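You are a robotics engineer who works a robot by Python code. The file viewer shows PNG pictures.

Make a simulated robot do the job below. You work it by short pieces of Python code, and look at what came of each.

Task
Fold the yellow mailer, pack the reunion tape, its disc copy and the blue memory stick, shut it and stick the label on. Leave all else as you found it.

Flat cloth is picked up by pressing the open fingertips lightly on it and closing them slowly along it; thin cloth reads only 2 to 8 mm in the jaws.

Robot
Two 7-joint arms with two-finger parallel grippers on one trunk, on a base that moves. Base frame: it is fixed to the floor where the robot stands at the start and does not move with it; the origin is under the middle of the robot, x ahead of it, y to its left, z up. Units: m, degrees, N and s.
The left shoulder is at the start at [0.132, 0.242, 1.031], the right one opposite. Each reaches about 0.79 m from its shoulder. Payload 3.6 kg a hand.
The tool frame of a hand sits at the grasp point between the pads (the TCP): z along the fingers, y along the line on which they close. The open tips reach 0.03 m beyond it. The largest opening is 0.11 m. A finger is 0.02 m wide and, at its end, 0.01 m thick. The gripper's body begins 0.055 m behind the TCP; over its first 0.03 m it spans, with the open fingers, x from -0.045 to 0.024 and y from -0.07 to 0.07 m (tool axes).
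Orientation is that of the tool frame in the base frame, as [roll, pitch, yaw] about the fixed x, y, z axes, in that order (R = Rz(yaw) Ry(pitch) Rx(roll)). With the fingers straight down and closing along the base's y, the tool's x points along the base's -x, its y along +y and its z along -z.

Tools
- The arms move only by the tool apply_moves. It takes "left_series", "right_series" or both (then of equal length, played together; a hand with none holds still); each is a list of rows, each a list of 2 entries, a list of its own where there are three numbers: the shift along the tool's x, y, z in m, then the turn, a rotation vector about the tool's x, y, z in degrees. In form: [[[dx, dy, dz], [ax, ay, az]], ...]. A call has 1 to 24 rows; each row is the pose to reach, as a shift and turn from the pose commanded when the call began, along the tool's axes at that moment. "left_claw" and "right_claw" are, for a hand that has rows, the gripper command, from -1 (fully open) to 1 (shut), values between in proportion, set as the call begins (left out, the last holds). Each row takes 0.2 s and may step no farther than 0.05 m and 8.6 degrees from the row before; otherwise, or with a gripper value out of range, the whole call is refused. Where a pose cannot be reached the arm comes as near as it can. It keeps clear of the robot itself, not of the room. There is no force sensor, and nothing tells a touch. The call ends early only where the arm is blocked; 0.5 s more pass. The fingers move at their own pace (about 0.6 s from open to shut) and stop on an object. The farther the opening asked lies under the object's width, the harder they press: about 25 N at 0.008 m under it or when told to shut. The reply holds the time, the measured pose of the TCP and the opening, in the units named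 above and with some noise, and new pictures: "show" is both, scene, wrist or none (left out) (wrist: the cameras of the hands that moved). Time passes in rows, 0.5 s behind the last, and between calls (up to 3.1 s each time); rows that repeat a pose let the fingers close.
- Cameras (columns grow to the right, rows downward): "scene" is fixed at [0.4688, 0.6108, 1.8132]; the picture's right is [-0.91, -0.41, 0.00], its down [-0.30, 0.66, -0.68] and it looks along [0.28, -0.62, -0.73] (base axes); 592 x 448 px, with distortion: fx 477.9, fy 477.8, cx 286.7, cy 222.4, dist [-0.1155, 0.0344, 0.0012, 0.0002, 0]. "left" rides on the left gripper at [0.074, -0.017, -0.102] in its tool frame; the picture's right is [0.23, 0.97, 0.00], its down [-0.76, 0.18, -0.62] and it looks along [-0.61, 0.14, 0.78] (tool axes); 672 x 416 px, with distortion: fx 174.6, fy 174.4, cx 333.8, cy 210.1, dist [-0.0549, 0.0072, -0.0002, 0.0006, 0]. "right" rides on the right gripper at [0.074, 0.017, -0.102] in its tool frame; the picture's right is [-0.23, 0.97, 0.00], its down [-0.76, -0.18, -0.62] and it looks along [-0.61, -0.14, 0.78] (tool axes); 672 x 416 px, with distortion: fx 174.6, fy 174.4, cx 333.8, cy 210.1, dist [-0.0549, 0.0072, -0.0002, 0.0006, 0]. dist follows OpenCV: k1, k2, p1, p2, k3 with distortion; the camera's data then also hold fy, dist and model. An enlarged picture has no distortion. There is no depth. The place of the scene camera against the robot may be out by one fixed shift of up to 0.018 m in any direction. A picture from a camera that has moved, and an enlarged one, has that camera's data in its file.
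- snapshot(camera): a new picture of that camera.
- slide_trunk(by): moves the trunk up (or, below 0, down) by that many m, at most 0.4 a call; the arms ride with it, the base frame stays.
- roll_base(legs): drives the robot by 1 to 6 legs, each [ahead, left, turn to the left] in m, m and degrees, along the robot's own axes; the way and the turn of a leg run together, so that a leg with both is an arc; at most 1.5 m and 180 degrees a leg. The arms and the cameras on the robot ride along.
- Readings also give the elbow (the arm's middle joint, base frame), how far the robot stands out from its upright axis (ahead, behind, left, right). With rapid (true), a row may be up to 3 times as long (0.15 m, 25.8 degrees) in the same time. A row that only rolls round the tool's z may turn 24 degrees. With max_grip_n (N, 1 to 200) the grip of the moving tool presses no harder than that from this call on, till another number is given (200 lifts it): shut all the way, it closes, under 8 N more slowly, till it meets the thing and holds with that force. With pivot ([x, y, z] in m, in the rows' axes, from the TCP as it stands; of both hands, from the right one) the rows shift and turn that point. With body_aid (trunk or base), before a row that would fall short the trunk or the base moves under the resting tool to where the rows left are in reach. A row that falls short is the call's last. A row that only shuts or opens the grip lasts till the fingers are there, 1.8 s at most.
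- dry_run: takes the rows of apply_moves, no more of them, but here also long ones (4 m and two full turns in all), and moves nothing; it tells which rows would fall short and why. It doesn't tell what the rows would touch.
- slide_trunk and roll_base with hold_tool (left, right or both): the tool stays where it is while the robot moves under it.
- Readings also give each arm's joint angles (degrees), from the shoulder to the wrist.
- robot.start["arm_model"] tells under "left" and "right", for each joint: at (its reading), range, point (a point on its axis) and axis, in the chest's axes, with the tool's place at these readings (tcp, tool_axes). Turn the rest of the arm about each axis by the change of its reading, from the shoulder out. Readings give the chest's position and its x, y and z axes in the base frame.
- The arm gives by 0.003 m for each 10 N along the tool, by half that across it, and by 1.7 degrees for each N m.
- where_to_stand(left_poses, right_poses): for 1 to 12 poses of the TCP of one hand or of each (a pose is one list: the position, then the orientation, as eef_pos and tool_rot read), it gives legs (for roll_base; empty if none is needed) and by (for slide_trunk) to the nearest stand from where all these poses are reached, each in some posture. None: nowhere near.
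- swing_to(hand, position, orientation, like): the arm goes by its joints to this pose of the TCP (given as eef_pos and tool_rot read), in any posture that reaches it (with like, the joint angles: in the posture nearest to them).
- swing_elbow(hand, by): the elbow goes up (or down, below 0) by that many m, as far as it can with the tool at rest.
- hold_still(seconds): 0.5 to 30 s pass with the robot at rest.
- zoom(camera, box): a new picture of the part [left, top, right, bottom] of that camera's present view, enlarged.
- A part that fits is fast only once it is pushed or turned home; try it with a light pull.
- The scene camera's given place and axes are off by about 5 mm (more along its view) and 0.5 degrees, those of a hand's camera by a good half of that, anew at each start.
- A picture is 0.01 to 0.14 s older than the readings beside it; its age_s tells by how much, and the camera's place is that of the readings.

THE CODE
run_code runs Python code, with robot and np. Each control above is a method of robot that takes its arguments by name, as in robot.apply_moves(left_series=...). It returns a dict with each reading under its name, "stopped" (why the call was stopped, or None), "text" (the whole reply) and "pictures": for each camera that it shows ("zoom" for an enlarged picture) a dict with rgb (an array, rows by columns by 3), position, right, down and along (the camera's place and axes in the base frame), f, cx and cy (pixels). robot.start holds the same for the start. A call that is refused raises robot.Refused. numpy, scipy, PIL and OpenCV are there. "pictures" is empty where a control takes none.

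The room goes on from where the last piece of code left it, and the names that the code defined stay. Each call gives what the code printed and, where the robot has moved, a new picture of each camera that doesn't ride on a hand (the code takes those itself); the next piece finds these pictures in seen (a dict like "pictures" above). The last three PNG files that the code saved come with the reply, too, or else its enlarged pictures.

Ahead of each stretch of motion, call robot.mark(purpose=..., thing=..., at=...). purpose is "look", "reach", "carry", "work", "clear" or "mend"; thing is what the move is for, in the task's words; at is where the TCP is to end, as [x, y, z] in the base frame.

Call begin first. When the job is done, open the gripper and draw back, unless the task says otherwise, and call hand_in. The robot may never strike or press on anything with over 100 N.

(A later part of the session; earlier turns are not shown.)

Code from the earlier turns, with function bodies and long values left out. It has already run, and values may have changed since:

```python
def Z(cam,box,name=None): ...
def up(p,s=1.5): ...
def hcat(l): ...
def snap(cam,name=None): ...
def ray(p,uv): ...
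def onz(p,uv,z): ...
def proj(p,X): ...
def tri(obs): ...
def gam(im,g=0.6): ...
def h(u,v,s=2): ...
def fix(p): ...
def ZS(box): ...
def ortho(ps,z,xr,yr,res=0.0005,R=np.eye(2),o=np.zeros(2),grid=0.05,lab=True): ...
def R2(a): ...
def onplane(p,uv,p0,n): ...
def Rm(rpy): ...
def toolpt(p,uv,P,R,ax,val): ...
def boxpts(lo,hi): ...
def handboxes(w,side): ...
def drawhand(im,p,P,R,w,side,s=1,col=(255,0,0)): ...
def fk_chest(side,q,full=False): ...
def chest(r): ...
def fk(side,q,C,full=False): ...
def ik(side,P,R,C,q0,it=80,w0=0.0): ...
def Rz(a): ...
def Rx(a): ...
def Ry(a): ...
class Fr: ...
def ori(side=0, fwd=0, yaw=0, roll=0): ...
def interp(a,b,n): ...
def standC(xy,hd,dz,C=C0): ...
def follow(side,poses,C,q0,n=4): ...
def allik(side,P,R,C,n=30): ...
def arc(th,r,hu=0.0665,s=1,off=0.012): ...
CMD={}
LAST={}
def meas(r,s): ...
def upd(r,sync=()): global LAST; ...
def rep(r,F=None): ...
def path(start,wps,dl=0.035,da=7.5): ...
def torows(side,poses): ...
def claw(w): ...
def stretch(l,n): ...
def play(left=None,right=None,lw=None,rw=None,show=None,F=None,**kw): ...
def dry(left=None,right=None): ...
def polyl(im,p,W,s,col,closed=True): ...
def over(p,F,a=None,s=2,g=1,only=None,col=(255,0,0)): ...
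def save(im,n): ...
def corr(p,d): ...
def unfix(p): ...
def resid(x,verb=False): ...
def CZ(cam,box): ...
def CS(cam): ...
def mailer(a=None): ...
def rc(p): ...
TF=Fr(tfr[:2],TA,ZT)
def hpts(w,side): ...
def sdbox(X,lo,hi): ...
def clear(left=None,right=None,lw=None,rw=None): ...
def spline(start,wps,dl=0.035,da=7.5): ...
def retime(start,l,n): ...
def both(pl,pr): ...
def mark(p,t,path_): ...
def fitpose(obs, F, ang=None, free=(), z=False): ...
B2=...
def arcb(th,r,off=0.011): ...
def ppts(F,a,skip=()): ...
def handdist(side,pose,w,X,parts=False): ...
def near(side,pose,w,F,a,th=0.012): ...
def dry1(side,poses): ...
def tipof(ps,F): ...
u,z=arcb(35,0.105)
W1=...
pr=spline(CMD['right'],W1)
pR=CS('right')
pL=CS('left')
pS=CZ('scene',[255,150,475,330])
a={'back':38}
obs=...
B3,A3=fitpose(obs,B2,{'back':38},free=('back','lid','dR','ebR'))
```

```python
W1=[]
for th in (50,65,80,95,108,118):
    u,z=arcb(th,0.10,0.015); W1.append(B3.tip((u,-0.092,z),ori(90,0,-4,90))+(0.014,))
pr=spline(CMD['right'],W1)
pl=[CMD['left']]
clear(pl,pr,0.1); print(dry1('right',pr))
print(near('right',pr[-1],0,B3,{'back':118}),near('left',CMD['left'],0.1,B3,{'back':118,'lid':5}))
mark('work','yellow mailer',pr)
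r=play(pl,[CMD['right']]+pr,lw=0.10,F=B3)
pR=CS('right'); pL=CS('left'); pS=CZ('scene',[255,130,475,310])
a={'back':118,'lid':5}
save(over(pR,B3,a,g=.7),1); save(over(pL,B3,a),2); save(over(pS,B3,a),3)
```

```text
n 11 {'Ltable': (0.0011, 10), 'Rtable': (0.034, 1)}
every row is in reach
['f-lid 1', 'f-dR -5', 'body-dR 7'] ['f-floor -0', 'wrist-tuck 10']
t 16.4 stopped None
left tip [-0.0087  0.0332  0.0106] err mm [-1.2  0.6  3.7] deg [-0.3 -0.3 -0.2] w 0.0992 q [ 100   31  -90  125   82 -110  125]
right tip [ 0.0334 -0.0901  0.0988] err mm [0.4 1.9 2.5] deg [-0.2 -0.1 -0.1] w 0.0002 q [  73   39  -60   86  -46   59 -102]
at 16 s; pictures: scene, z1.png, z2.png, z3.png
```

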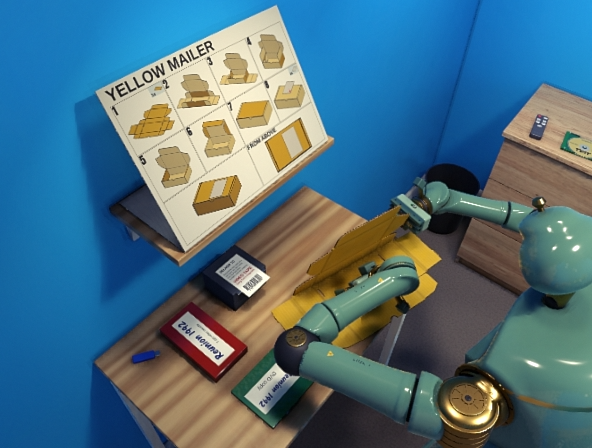

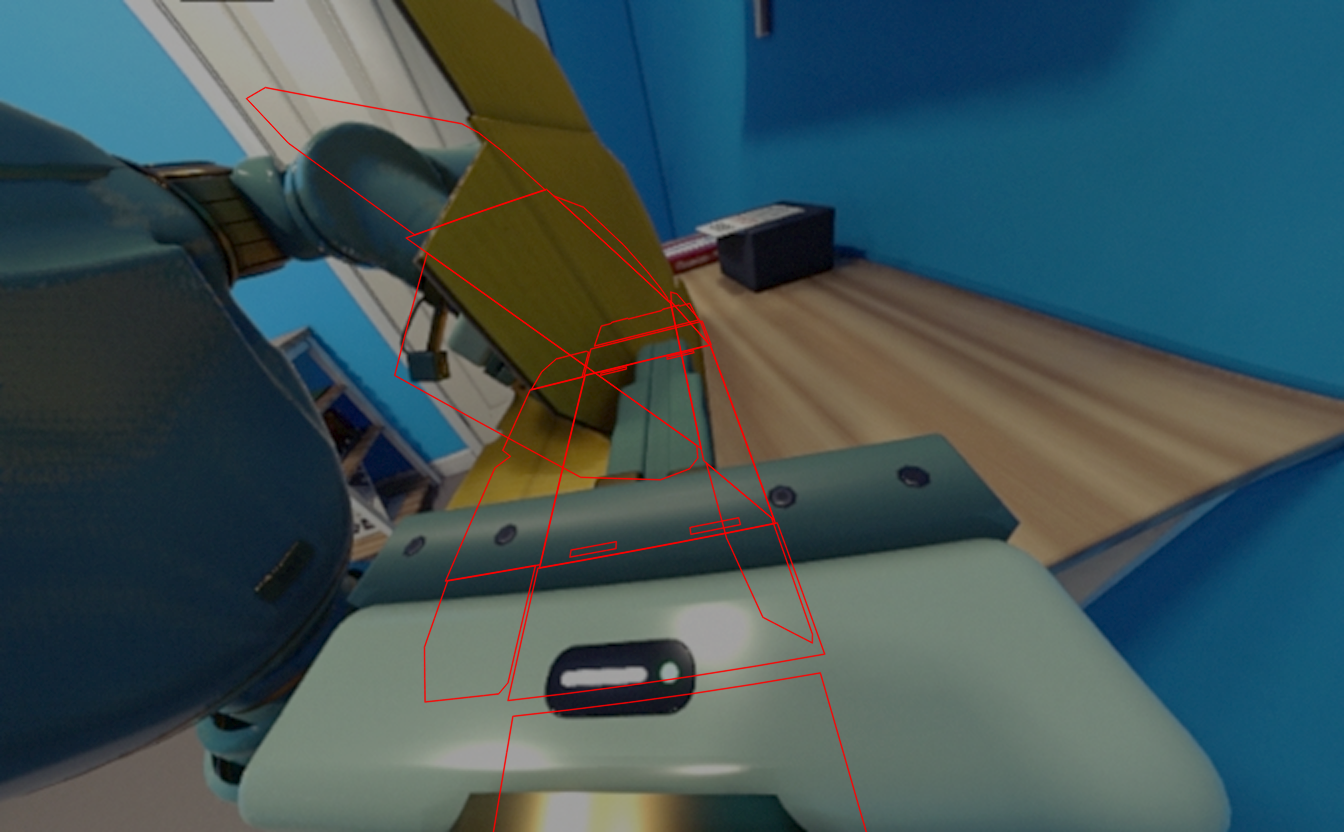

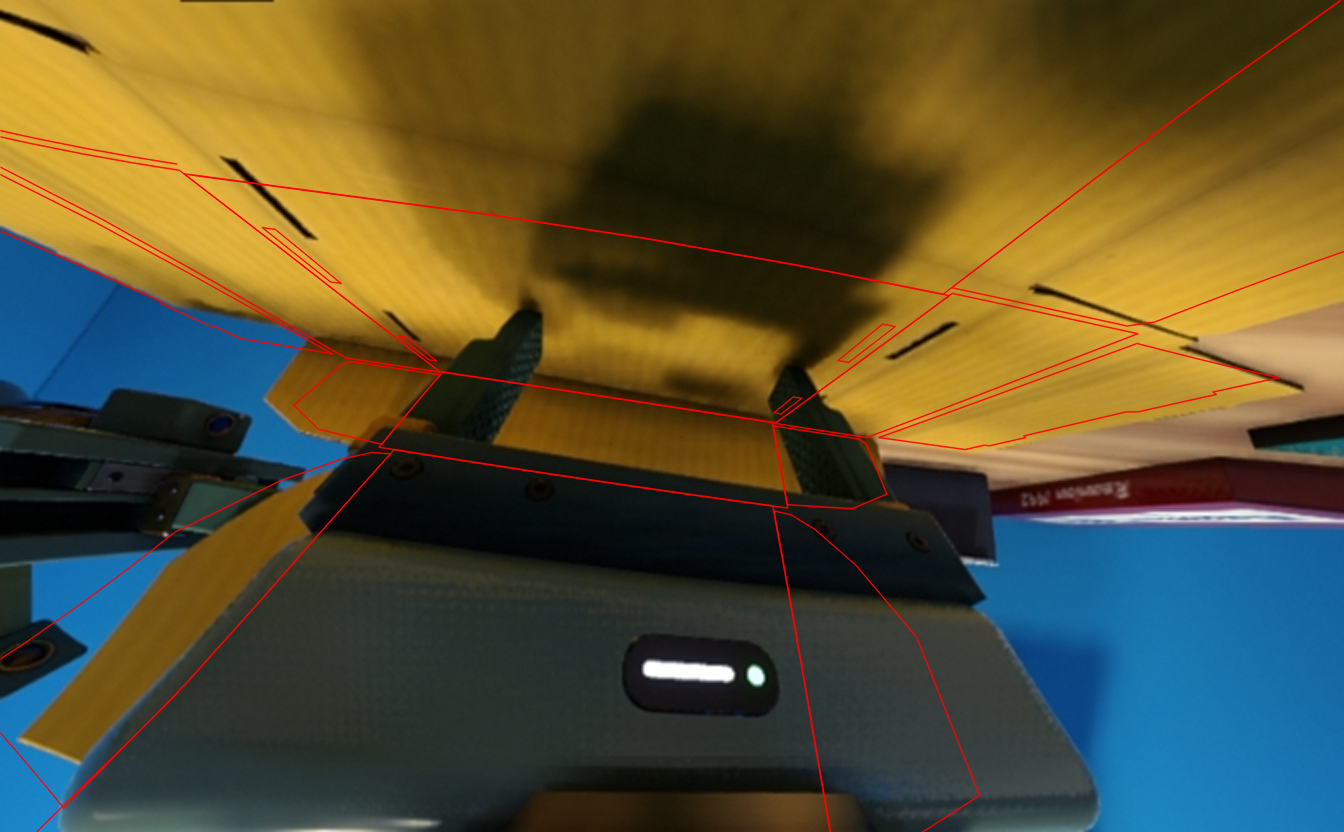

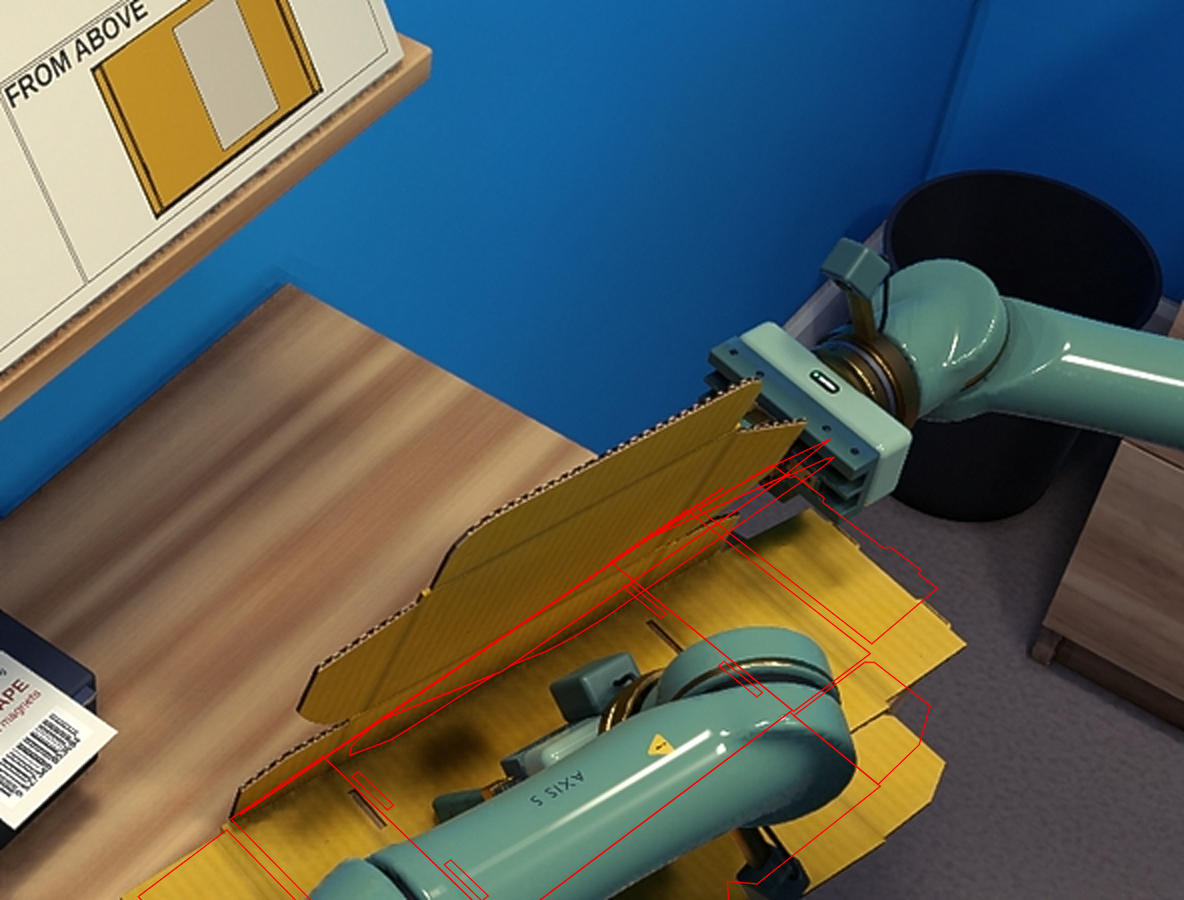

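```python
print(r['text'])
obs=[(pS,h(663,636),'sRf'),(pS,h(965,645),'iRn'),(pS,h(945,763),'eRt'),(pS,h(367,808),'sLf'),(pS,h(886,835),'fR'),
(pL,h(268,198),'sRn'),(pL,h(922,341),'sLn'),(pL,h(1303,387),'iLn'),(pL,h(402,326),'sRf'),
(pS,h(425,594),('lid',2)),(pS,h(317,667),('dL',5)),(pS,h(299,709),('dL',4)),(pS,h(805,420),('dR',5)),(pR,h(417,256),('dR',5)),(pR,h(470,118),('lid',1)),(pR,h(592,132),('lid',2)),(pL,h(18,741),('dR',5)),(pL,h(264,400),('ebR',3)),(pS,h(240,792),('ebL',3))]
B4,A4=fitpose(obs,B3,{'back':100},free=('back','lid','dR','ebR'))
save(over(pS,B4,A4),1); save(up(CZ('left',[240,130,430,225]),2),2)
print(tipof(meas(r,'left'),B4),[B4.b(TF.w(q)) for q in ([0,0,0],[0.463,0,0],[0,0.3,0])])
```

```text
t: 16.4
left_eef_pos: [0.5968, -0.1133, 0.8339]
left_tool_rot: [-179.9, 35.4, 147.9]
left_width: 0.0992
left_joint angles: [99.7, 31.3, -89.8, 124.6, 81.9, -110.2, 125.2]
left_elbow: [0.6313, 0.2053, 0.9868]
right_eef_pos: [0.5805, -0.2779, 0.8977]
right_tool_rot: [135.1, -89.8, 104.9]
right_width: 0.0002
right_joint angles: [73.1, 39.1, -60.2, 85.5, -45.5, 58.9, -101.5]
right_elbow: [0.1981, -0.4629, 0.8949]
left joints allow a turn about the tool's z of: [300.0, -50.0]
right joints allow a turn about the tool's z of: [330.0, -80.0]
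trunk travel left (down, up): [-0.15, 0.613]
robot x, y, heading: [0.0884, 0.0728, -28.9]
stands out: [0.651, 0.308, 0.436, 0.497]
chest position: [0.1888, 0.0157, 1.0372]
chest axes: [[0.8325, -0.4578, -0.3121], [0.4819, 0.8762, 0.0002], [0.2734, -0.1505, 0.9501]]
shift [-0.0169  0.0126  0.    ] yaw -30.64 {'back': np.float64(102.6), 'lid': np.float64(2.2), 'dR': np.float64(9.8), 'ebR': np.float64(2.9)} res [ 1.7  0.4  1.5 -1.3  1.2 -0.3  1.4  0.8  1.2  2.9  3.6  1.8 -1.6  0.   0.7  0.4  2.5  0.6 -1.8 -1.1 -0.2  0.1 -0.6  0.6  1.6 -1.3 -2.1  2.2 -1.2  0.1  1.3
  3.1  1.3  0.2  0.2 -0.3  1.4 -0.9]
[0.0065 0.0212 0.0106] [array([-0.0533, -0.2255,  0.    ]), array([ 0.3926, -0.1007,  0.    ]), array([-0.1342,  0.0634,  0.    ])]
at 16 s; pictures: z1.png, z2.png
```

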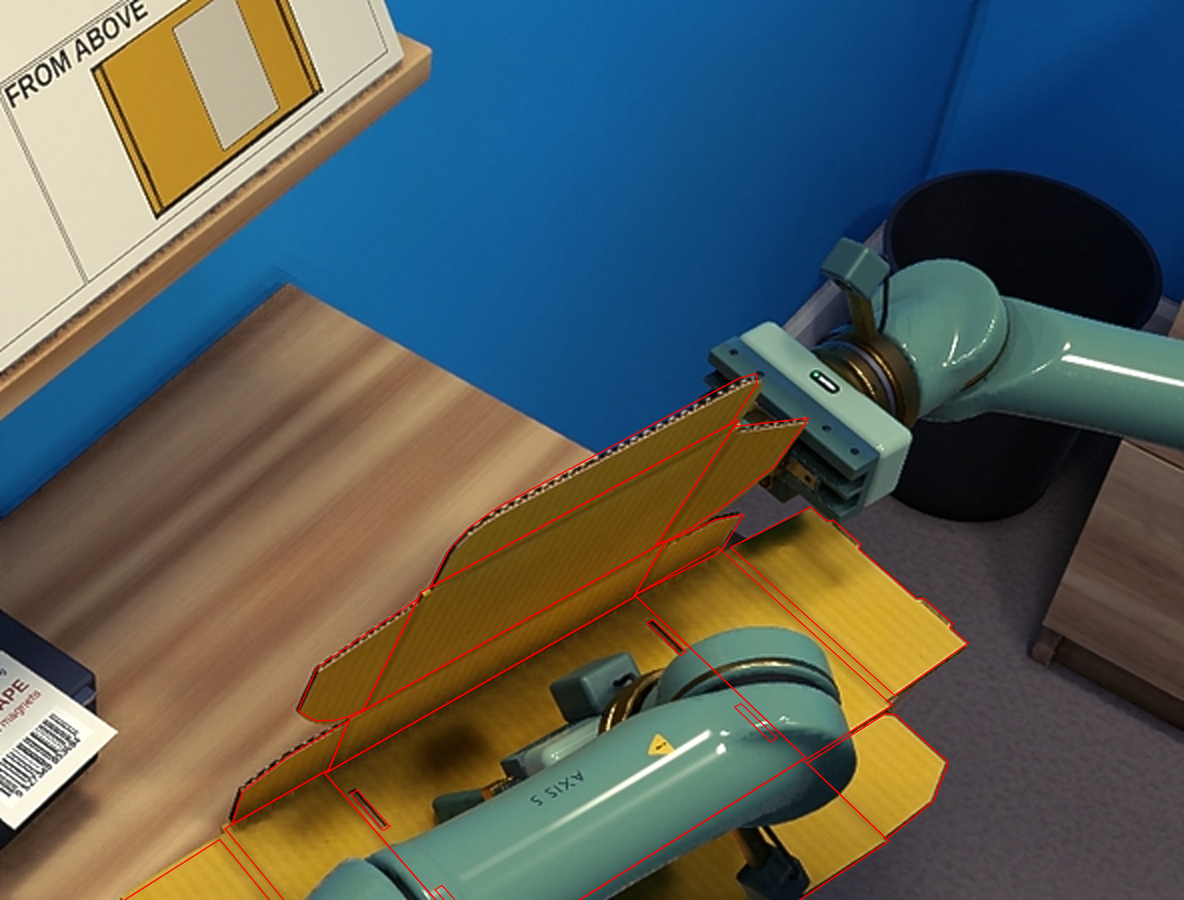

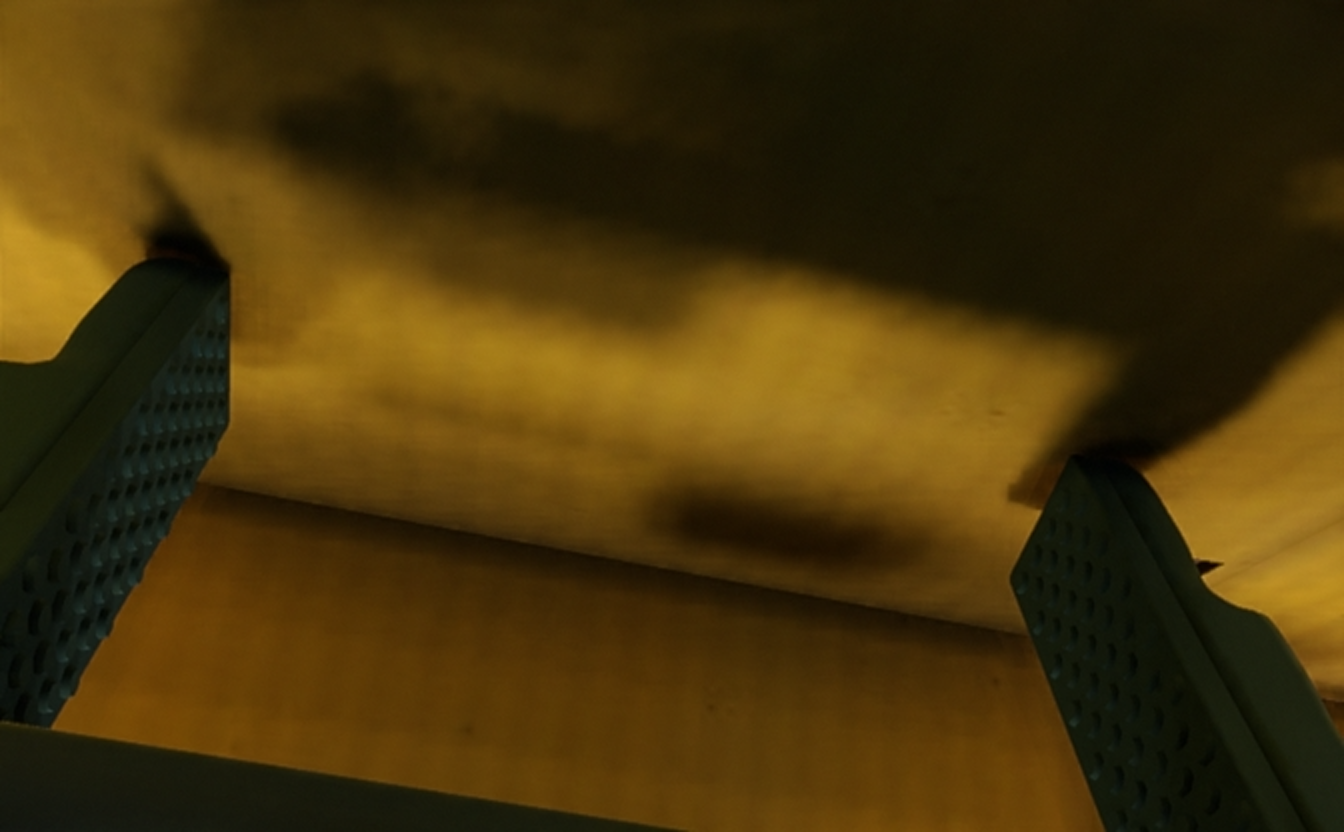

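```python
P,R=CMD['left']; pl=[(P-[0,0,0.0015],R),(P-[0,0,0.003],R)]
mark('work','yellow mailer',pl)
r=play(pl,F=B4)
save(up(CZ('left',[240,130,430,225]),2),2)
```

```text
t 16.9 stopped None
left tip [0.0065 0.0213 0.0104] err mm [-1.3  0.6  6.5] deg [-0.2 -0.5 -0.1] w 0.0992 q [ 100   31  -90  125   82 -110  125]
right tip [ 0.0587 -0.098   0.0985] err mm [0.5 2.  2.2] deg [-0.2  0.1  0. ] w 0.0002 q [  73   39  -60   85  -46   59 -102]
at 17 s; pictures: scene, z2.png
```

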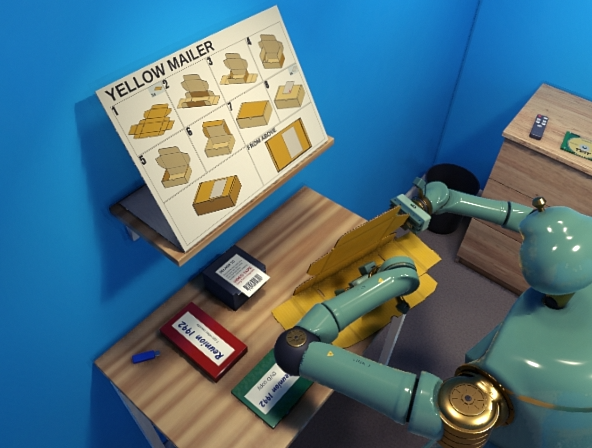

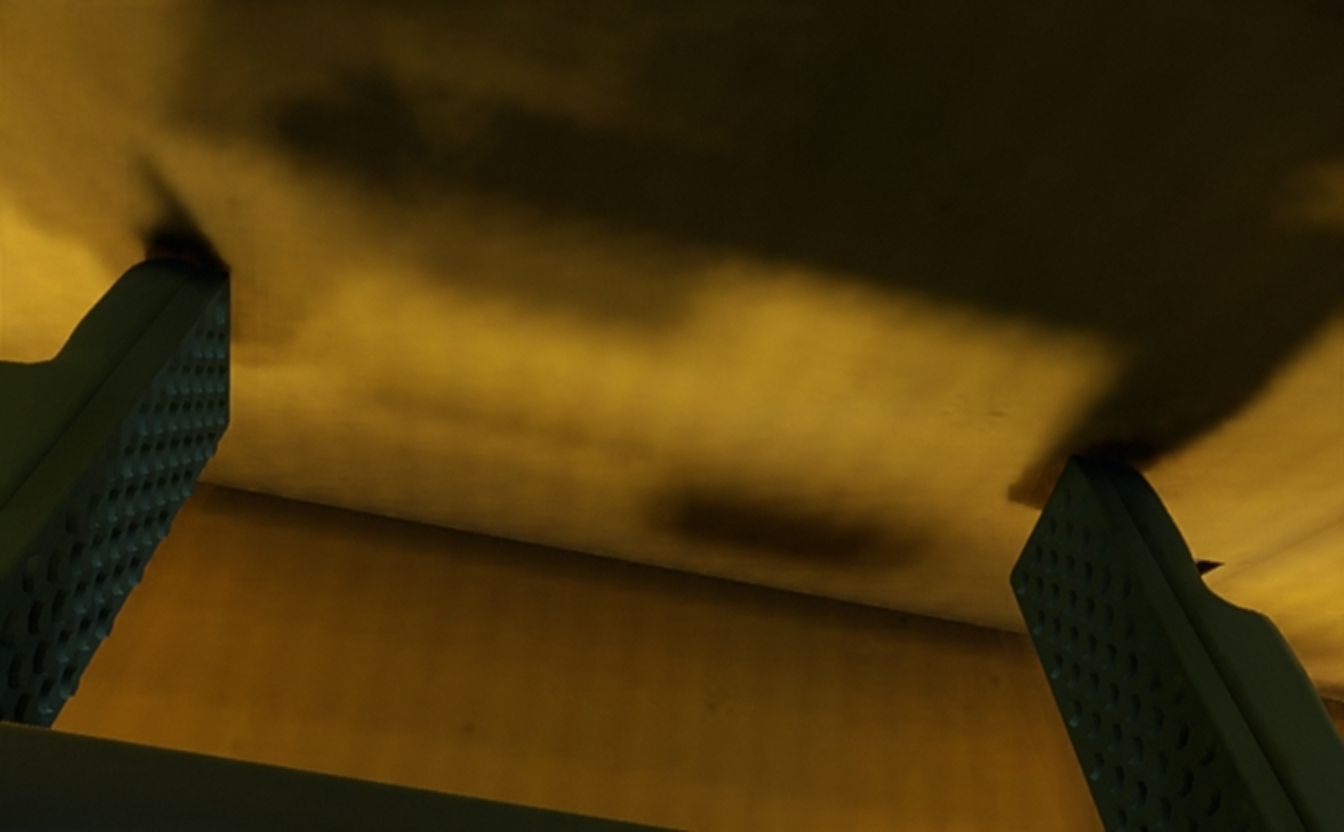

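```python
W1=[]
for th in (90,75,62):
    u,z=arcb(th,0.10,0.015); W1.append(B4.tip((u,-0.105,z),ori(90,0,-4,90))+(0.02,))
pr=spline(CMD['right'],W1); print(dry1('right',pr))
mark('clear','yellow mailer',pr)
r=play(None,pr,F=B4)
pR=CS('right'); pL=CS('left'); pS=CZ('scene',[255,130,475,310])
a={'back':80,'lid':0}
save(over(pR,B4,a,g=.7),1); save(over(pL,B4,a),2); save(over(pS,B4,a),3)
```

```text
every row is in reach
t 18.7 stopped None
left tip [0.0065 0.0213 0.0104] err mm [-1.3  0.6  6.5] deg [-0.2 -0.5 -0.1] w 0.0992 q [ 100   31  -90  125   82 -110  125]
right tip [ 0.1253 -0.1041  0.0842] err mm [-1.5  2.   2. ] deg [-0.2  0.1  0.2] w 0.0002 q [  77   31  -60   66  -47   66 -108]
at 19 s; pictures: scene, z1.png, z2.png, z3.png
```

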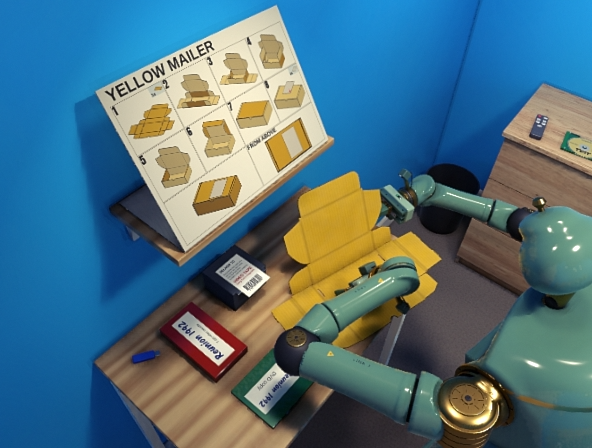

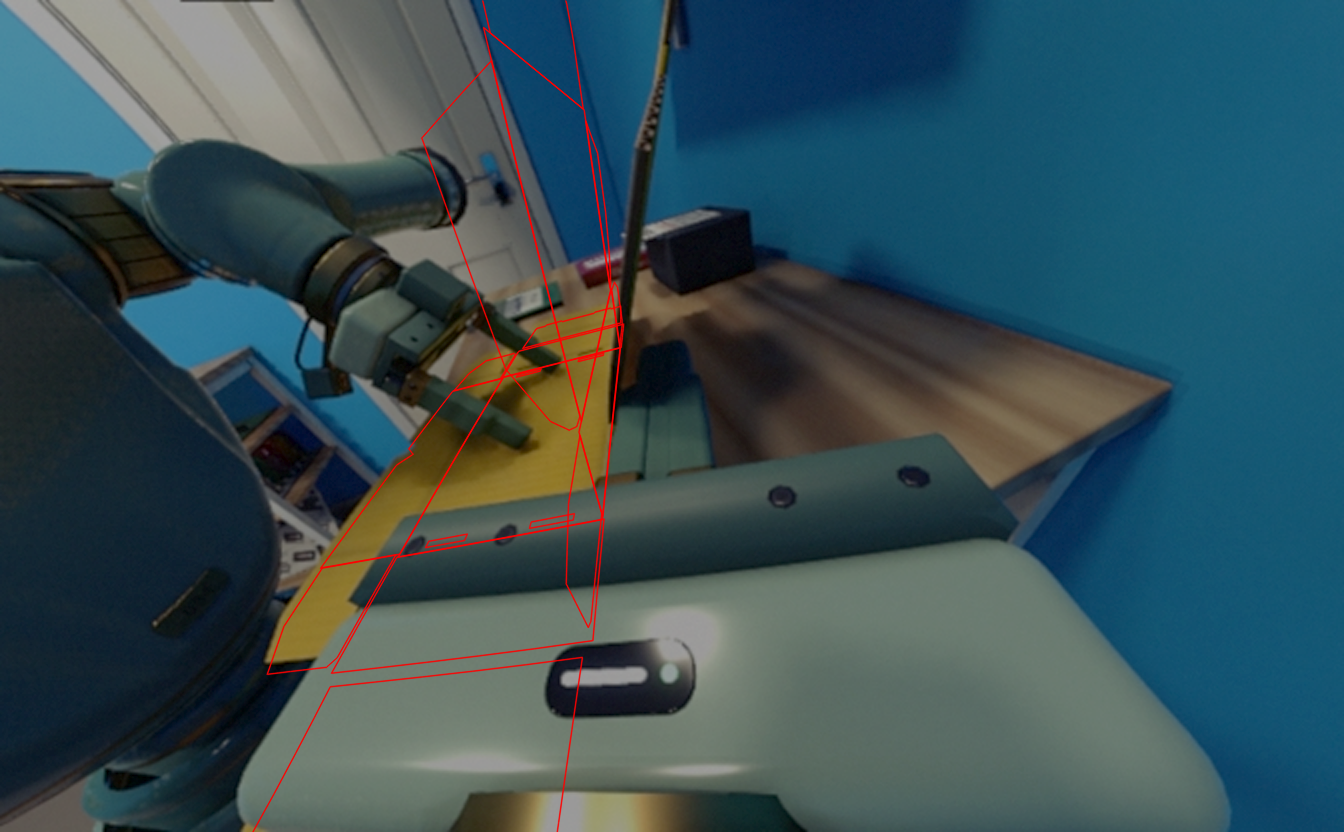

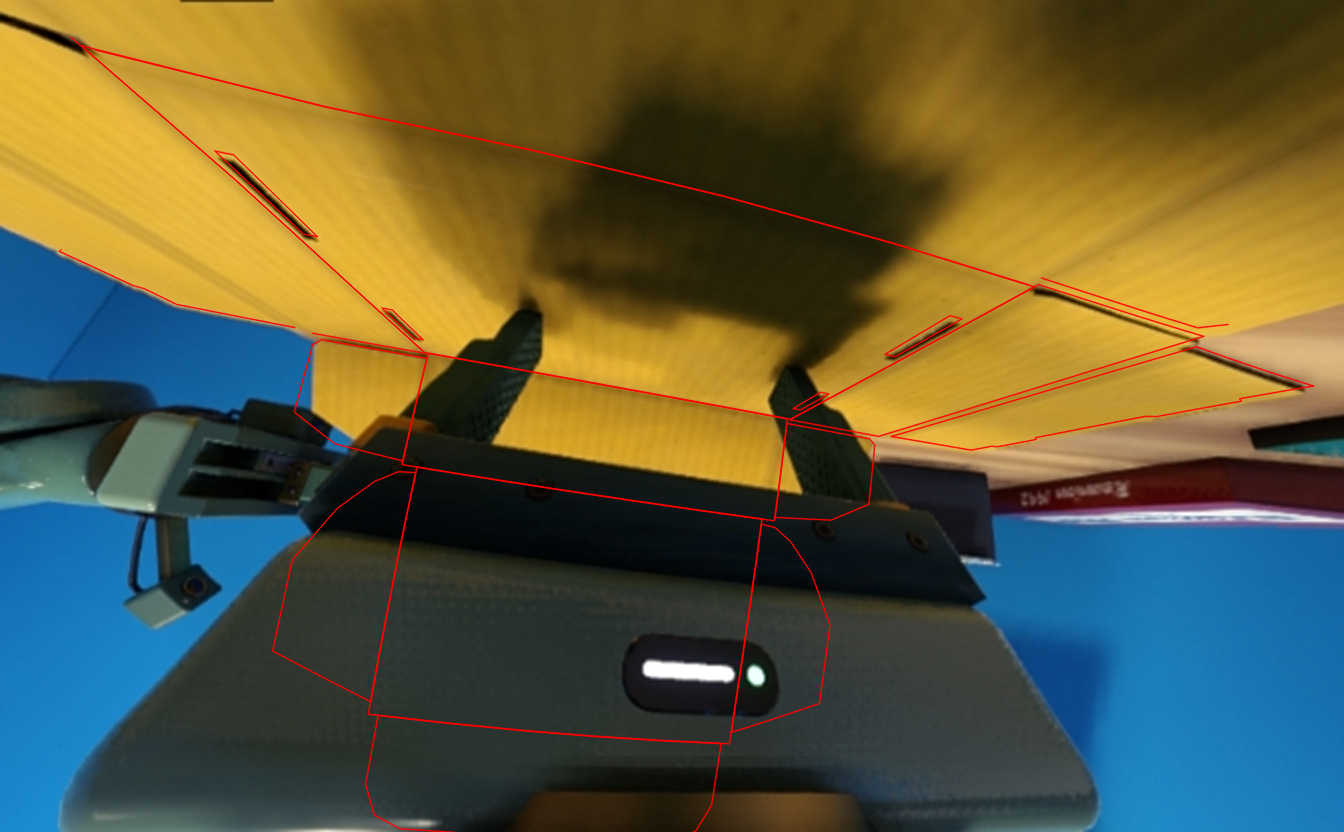

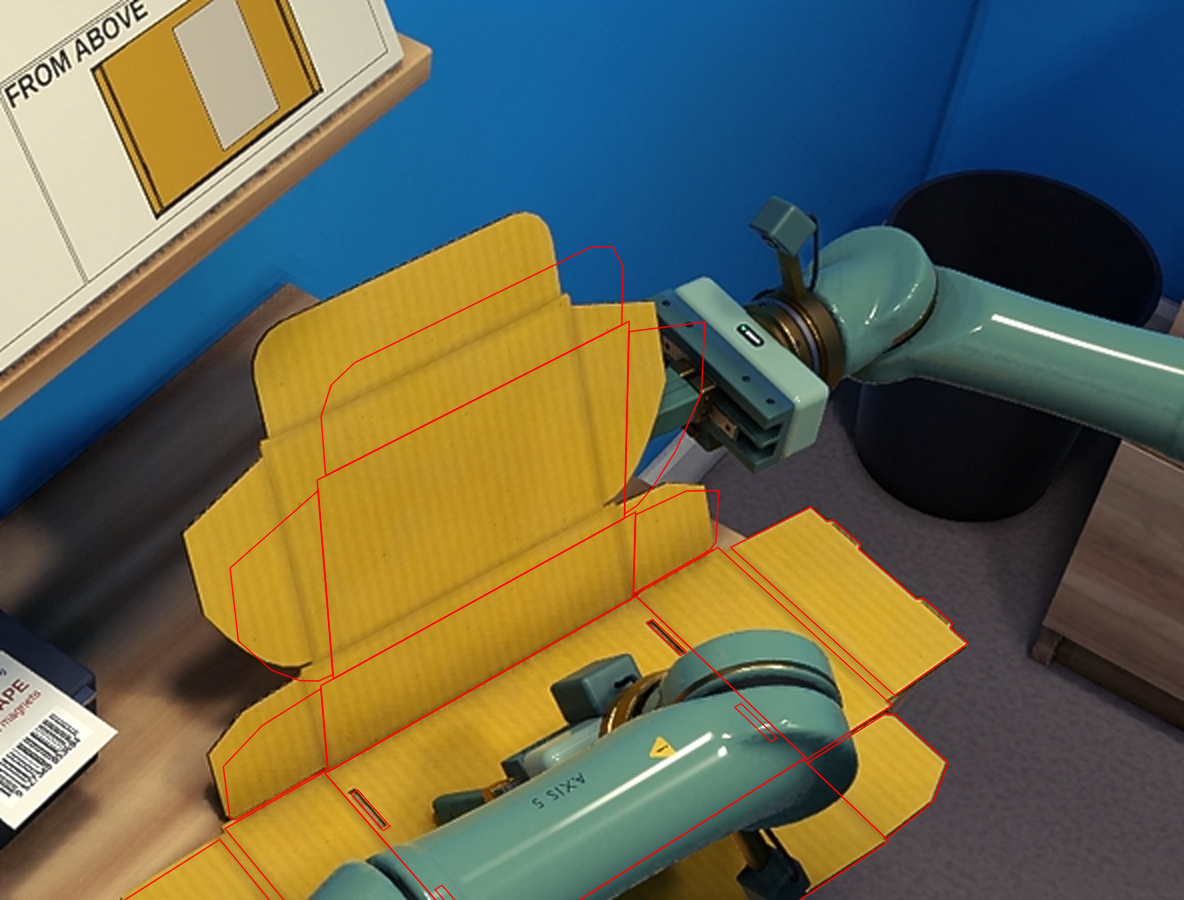

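```python
obs=[(pS,h(663,636),'sRf'),(pS,h(965,645),'iRn'),(pS,h(945,763),'eRt'),(pS,h(367,808),'sLf'),(pS,h(886,835),'fR'),
(pL,h(268,198),'sRn'),(pL,h(922,341),'sLn'),(pL,h(1303,387),'iLn'),(pL,h(402,326),'sRf'),
(pS,h(260,442),('lid',2)),(pS,h(568,295),('lid',1)),(pS,h(181,533),('dL',5)),(pS,h(654,303),('dR',5)),(pS,h(703,486),('ebR',3)),(pS,h(206,755),('ebL',3))]
B4b,A4=fitpose(obs,B4,{'back':65},free=('back','lid','dR','ebR'))
save(gam(up(CZ('right',[270,130,390,250]),2),.5),1)
print(near('right',meas(r,'right'),0,B4b,A4))
```

```text
shift [0.0007 0.0008 0.    ] yaw -30.81 {'back': np.float64(61.5), 'lid': np.float64(7.1), 'dR': np.float64(5.3), 'ebR': np.float64(3.8)} res [ 0.9  0.5  0.8 -0.9  0.3  0.2  0.3  0.5  0.1  3.2  2.5  0.8 -0.9 -0.4  1.2  0.1  1.6 -0.3  0.4  0.6 -0.  -1.7  0.2 -0.2  0.9 -2.   0.7 -1.7 -0.3 -1.2]
['f-lid 5', 'f-dR -1']
at 19 s; pictures: z1.png
```

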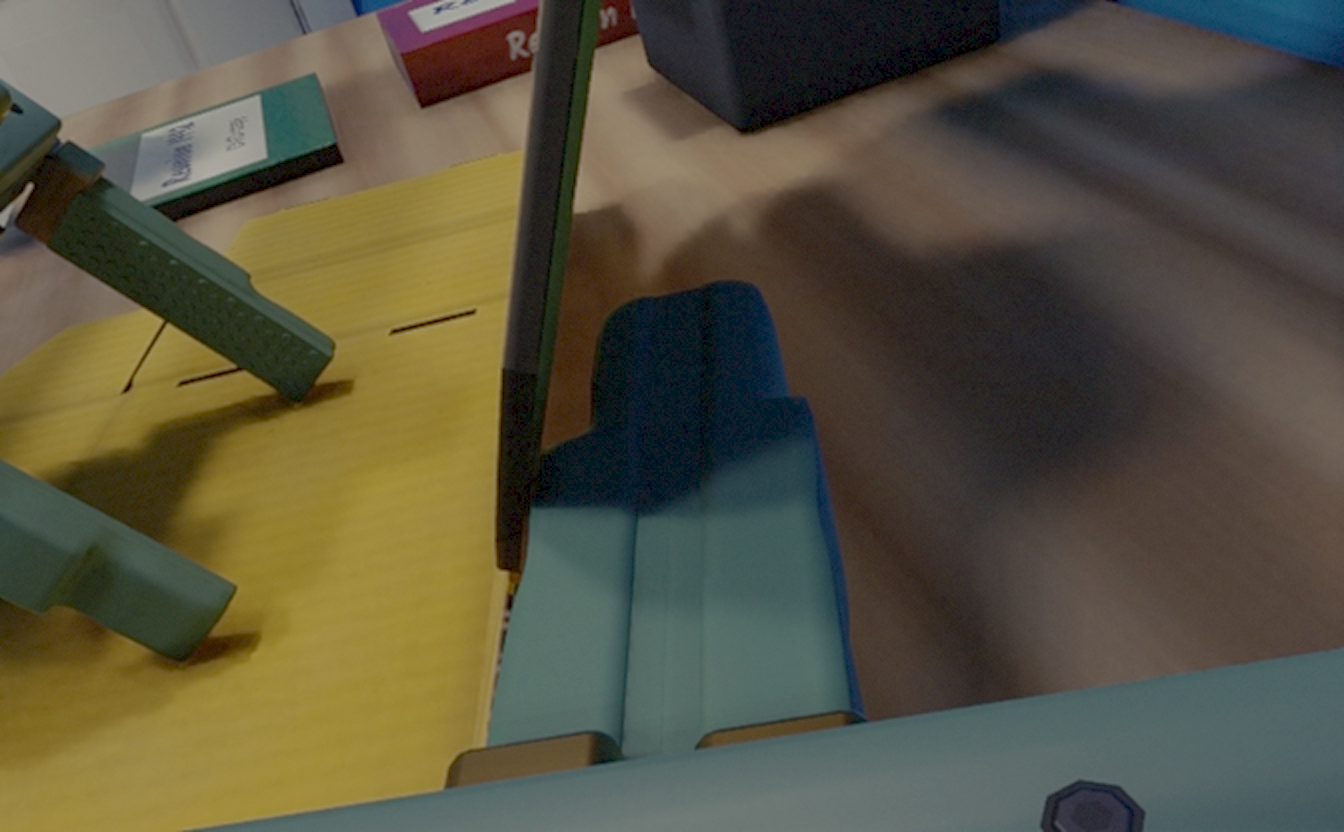

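```python
B4=B4b
spec=[(78,0.097,90,2,-0.092,0.014),(92,0.082,84,7,-0.086,0.012),(105,0.060,72,8,-0.084,0.012),(120,0.048,64,6,-0.084,0.012),(135,0.046,60,4,-0.084,0.013)]
W1=[]
for th,rr,sd,yw,v,off in spec:
    u,z=arcb(th,rr,off); W1.append(B4.tip((u,v,z),ori(sd,0,yw,90))+(0.012,))
    a={'back':th,'lid':min(0,-(th-113)*1.4)}
    print(th,near('right',W1[-1],0,B4,a,0.008),near('left',meas(LAST,'left'),0.1,B4,a,0.008))
pr=spline(CMD['right'],W1); clear(None,pr); print(dry1('right',pr))
```

```text
78 ['f-lid 2', 'f-dR -2'] ['f-floor 3']
92 ['f-lid 2', 'f-dR -1'] ['f-floor 3']
105 ['f-back 1', 'f-lid 3', 'f-dR 1', 'f-ebR -0'] ['f-floor 3']
120 ['f-back 1', 'f-dR 6', 'body-dR 3', 'f-ebR 2'] ['f-floor 3']
135 ['f-back 2', 'body-dR -3', 'f-ebR 5'] ['f-floor 3']
n 9 {'Rtable': (0.0341, 8)}
every row is in reach
at 19 s; pictures: scene
```

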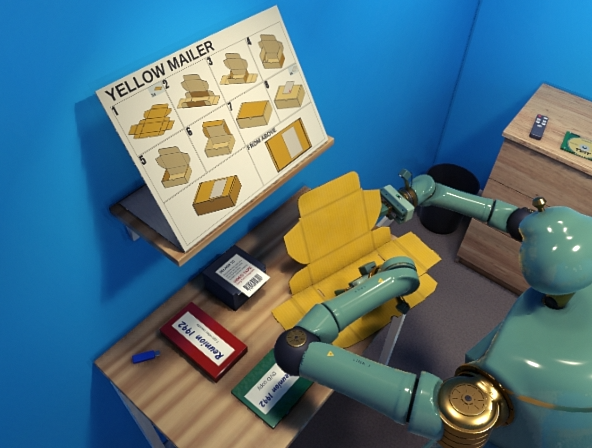

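```python
spec=[(78,0.097,90,2,-0.094,0.014),(92,0.082,85,7,-0.09,0.012),(105,0.060,75,8,-0.09,0.012),(120,0.048,68,6,-0.092,0.012),(135,0.046,66,4,-0.093,0.013)]
W1=[]
for th,rr,sd,yw,v,off in spec:
    u,z=arcb(th,rr,off); W1.append(B4.tip((u,v,z),ori(sd,0,yw,90))+(0.010,))
    a={'back':th,'lid':min(0,-(th-113)*1.4)}
    print(th,near('right',W1[-1],0,B4,a,0.008))
pr=spline(CMD['right'],W1); clear(None,pr)
mark('work','yellow mailer',pr)
r=play(None,pr,F=B4)
pR=CS('right'); pL=CS('left'); pS=CZ('scene',[255,150,475,330])
a={'back':135,'lid':-20}
save(over(pR,B4,a,g=.7),1); save(over(pL,B4,a),2); save(over(pS,B4,a),3)
```

```text
78 ['f-lid 3', 'f-dR -2']
92 ['f-lid 2', 'f-dR -1']
105 ['f-back 2', 'f-lid 3', 'f-dR 3', 'f-ebR -0']
120 ['f-back -0', 'f-lid 8', 'f-dR 7', 'f-ebR 0']
135 ['f-back 1', 'f-ebR 3']
n 10 {'Rtable': (0.0336, 9)}
t 21.1 stopped None
left tip [0.0056 0.0203 0.0105] err mm [-1.6  0.7  6.5] deg [-0.5 -0.6 -0.2] w 0.0997 q [  99   31  -90  125   81 -110  125]
right tip [ 0.0455 -0.0903  0.0463] err mm [2.2 1.8 3.5] deg [-0.1 -0.5 -0.2] w 0.0002 q [ 86  40 -74  88 -65  59 -84]
at 21 s; pictures: scene, z1.png, z2.png, z3.png
```

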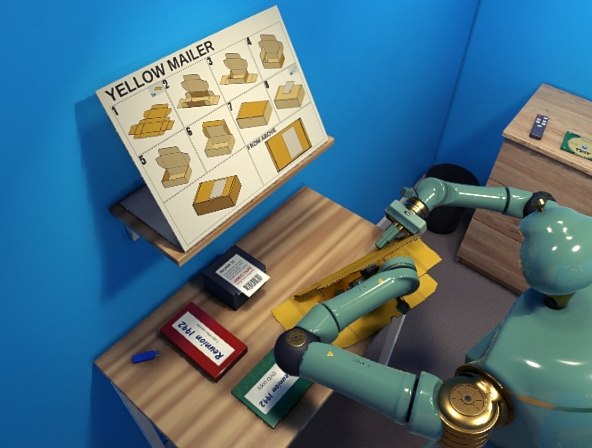

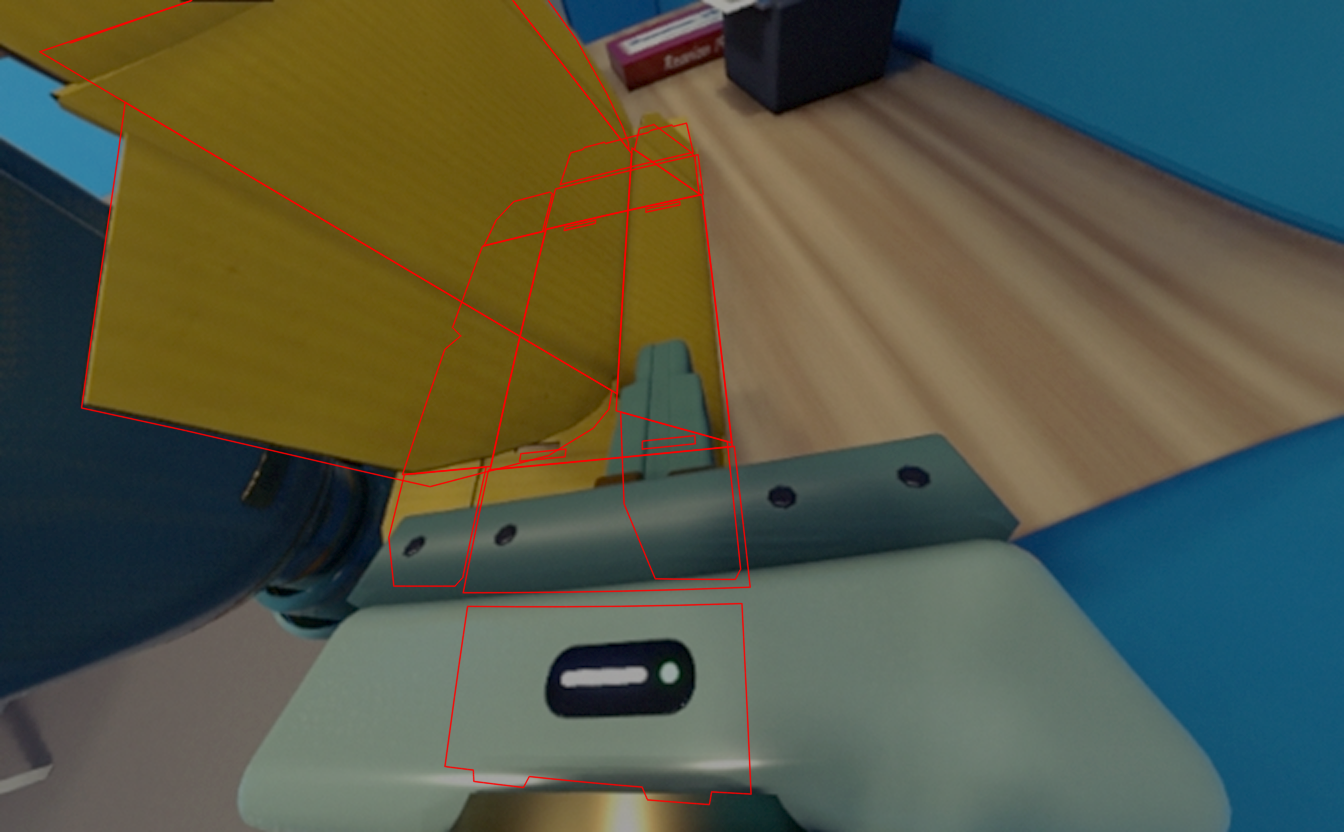

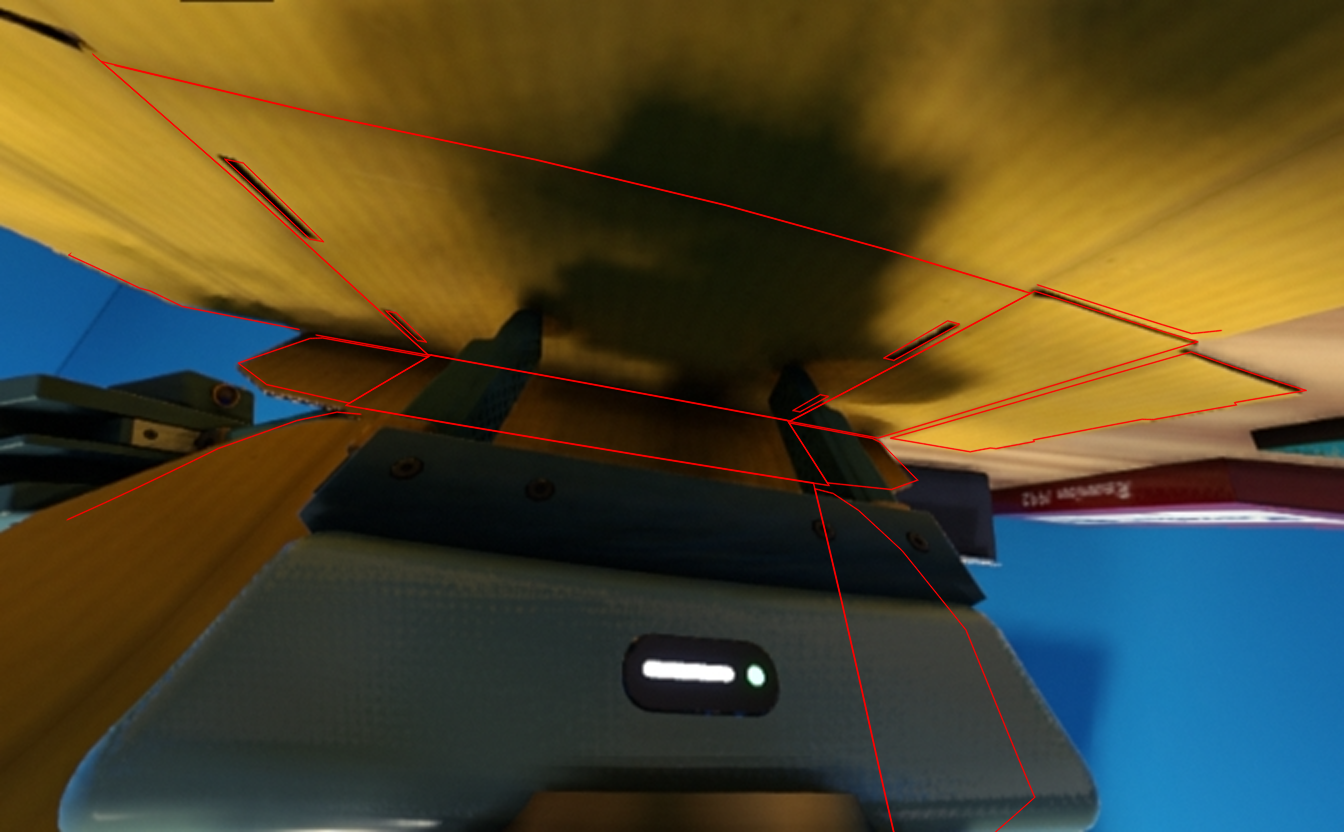

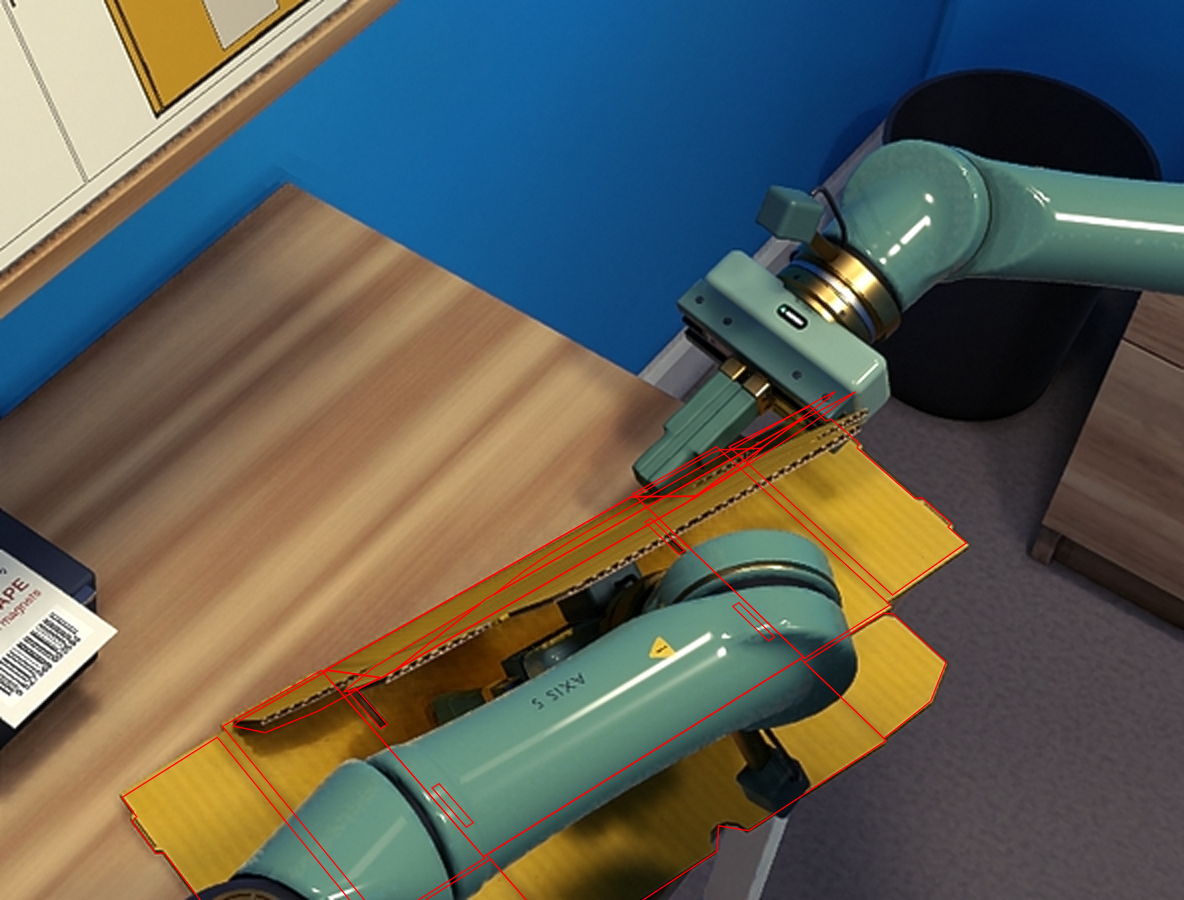

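```python
spec=[(112,0.048,66,5,-0.093,0.014),(90,0.05,68,6,-0.093,0.014),(66,0.055,72,6,-0.095,0.014)]
W1=[]
for th,rr,sd,yw,v,off in spec:
    u,z=arcb(th,rr,off); W1.append(B4.tip((u,v,z),ori(sd,0,yw,90))+(0.016,))
    print(th,near('right',W1[-1],0,B4,{'back':th},0.008))
pr=spline(CMD['right'],W1); clear(None,pr); print(dry1('right',pr))
mark('clear','yellow mailer',pr)
r=play(None,pr,F=B4)
pR=CS('right'); pL=CS('left'); pS=CZ('scene',[255,130,475,310])
a={'back':75,'lid':0}
save(over(pR,B4,a,g=.7),1); save(over(pL,B4,a),2); save(over(pS,B4,a),3)
```

```text
112 ['f-back 2', 'f-dR 8', 'f-ebR 2']
90 ['f-back 4', 'f-lid 5', 'f-dR 4', 'f-ebR 0']
66 ['f-back 1', 'f-lid 3', 'f-dR 3', 'f-ebR -2']
n 4 {'Rtable': (0.036, 3)}
every row is in reach
t 22.2 stopped None
left tip [0.0056 0.0203 0.0105] err mm [-1.5  0.6  6.5] deg [-0.3 -0.5 -0.4] w 0.0997 q [ 100   31  -90  125   81 -110  125]
right tip [ 0.1018 -0.096   0.0458] err mm [-1.2 -0.4  0.2] deg [-0.1 -0.3  0.4] w 0.0002 q [  86   30  -71   64  -61   75 -104]
at 22 s; pictures: scene, z1.png, z2.png, z3.png
```

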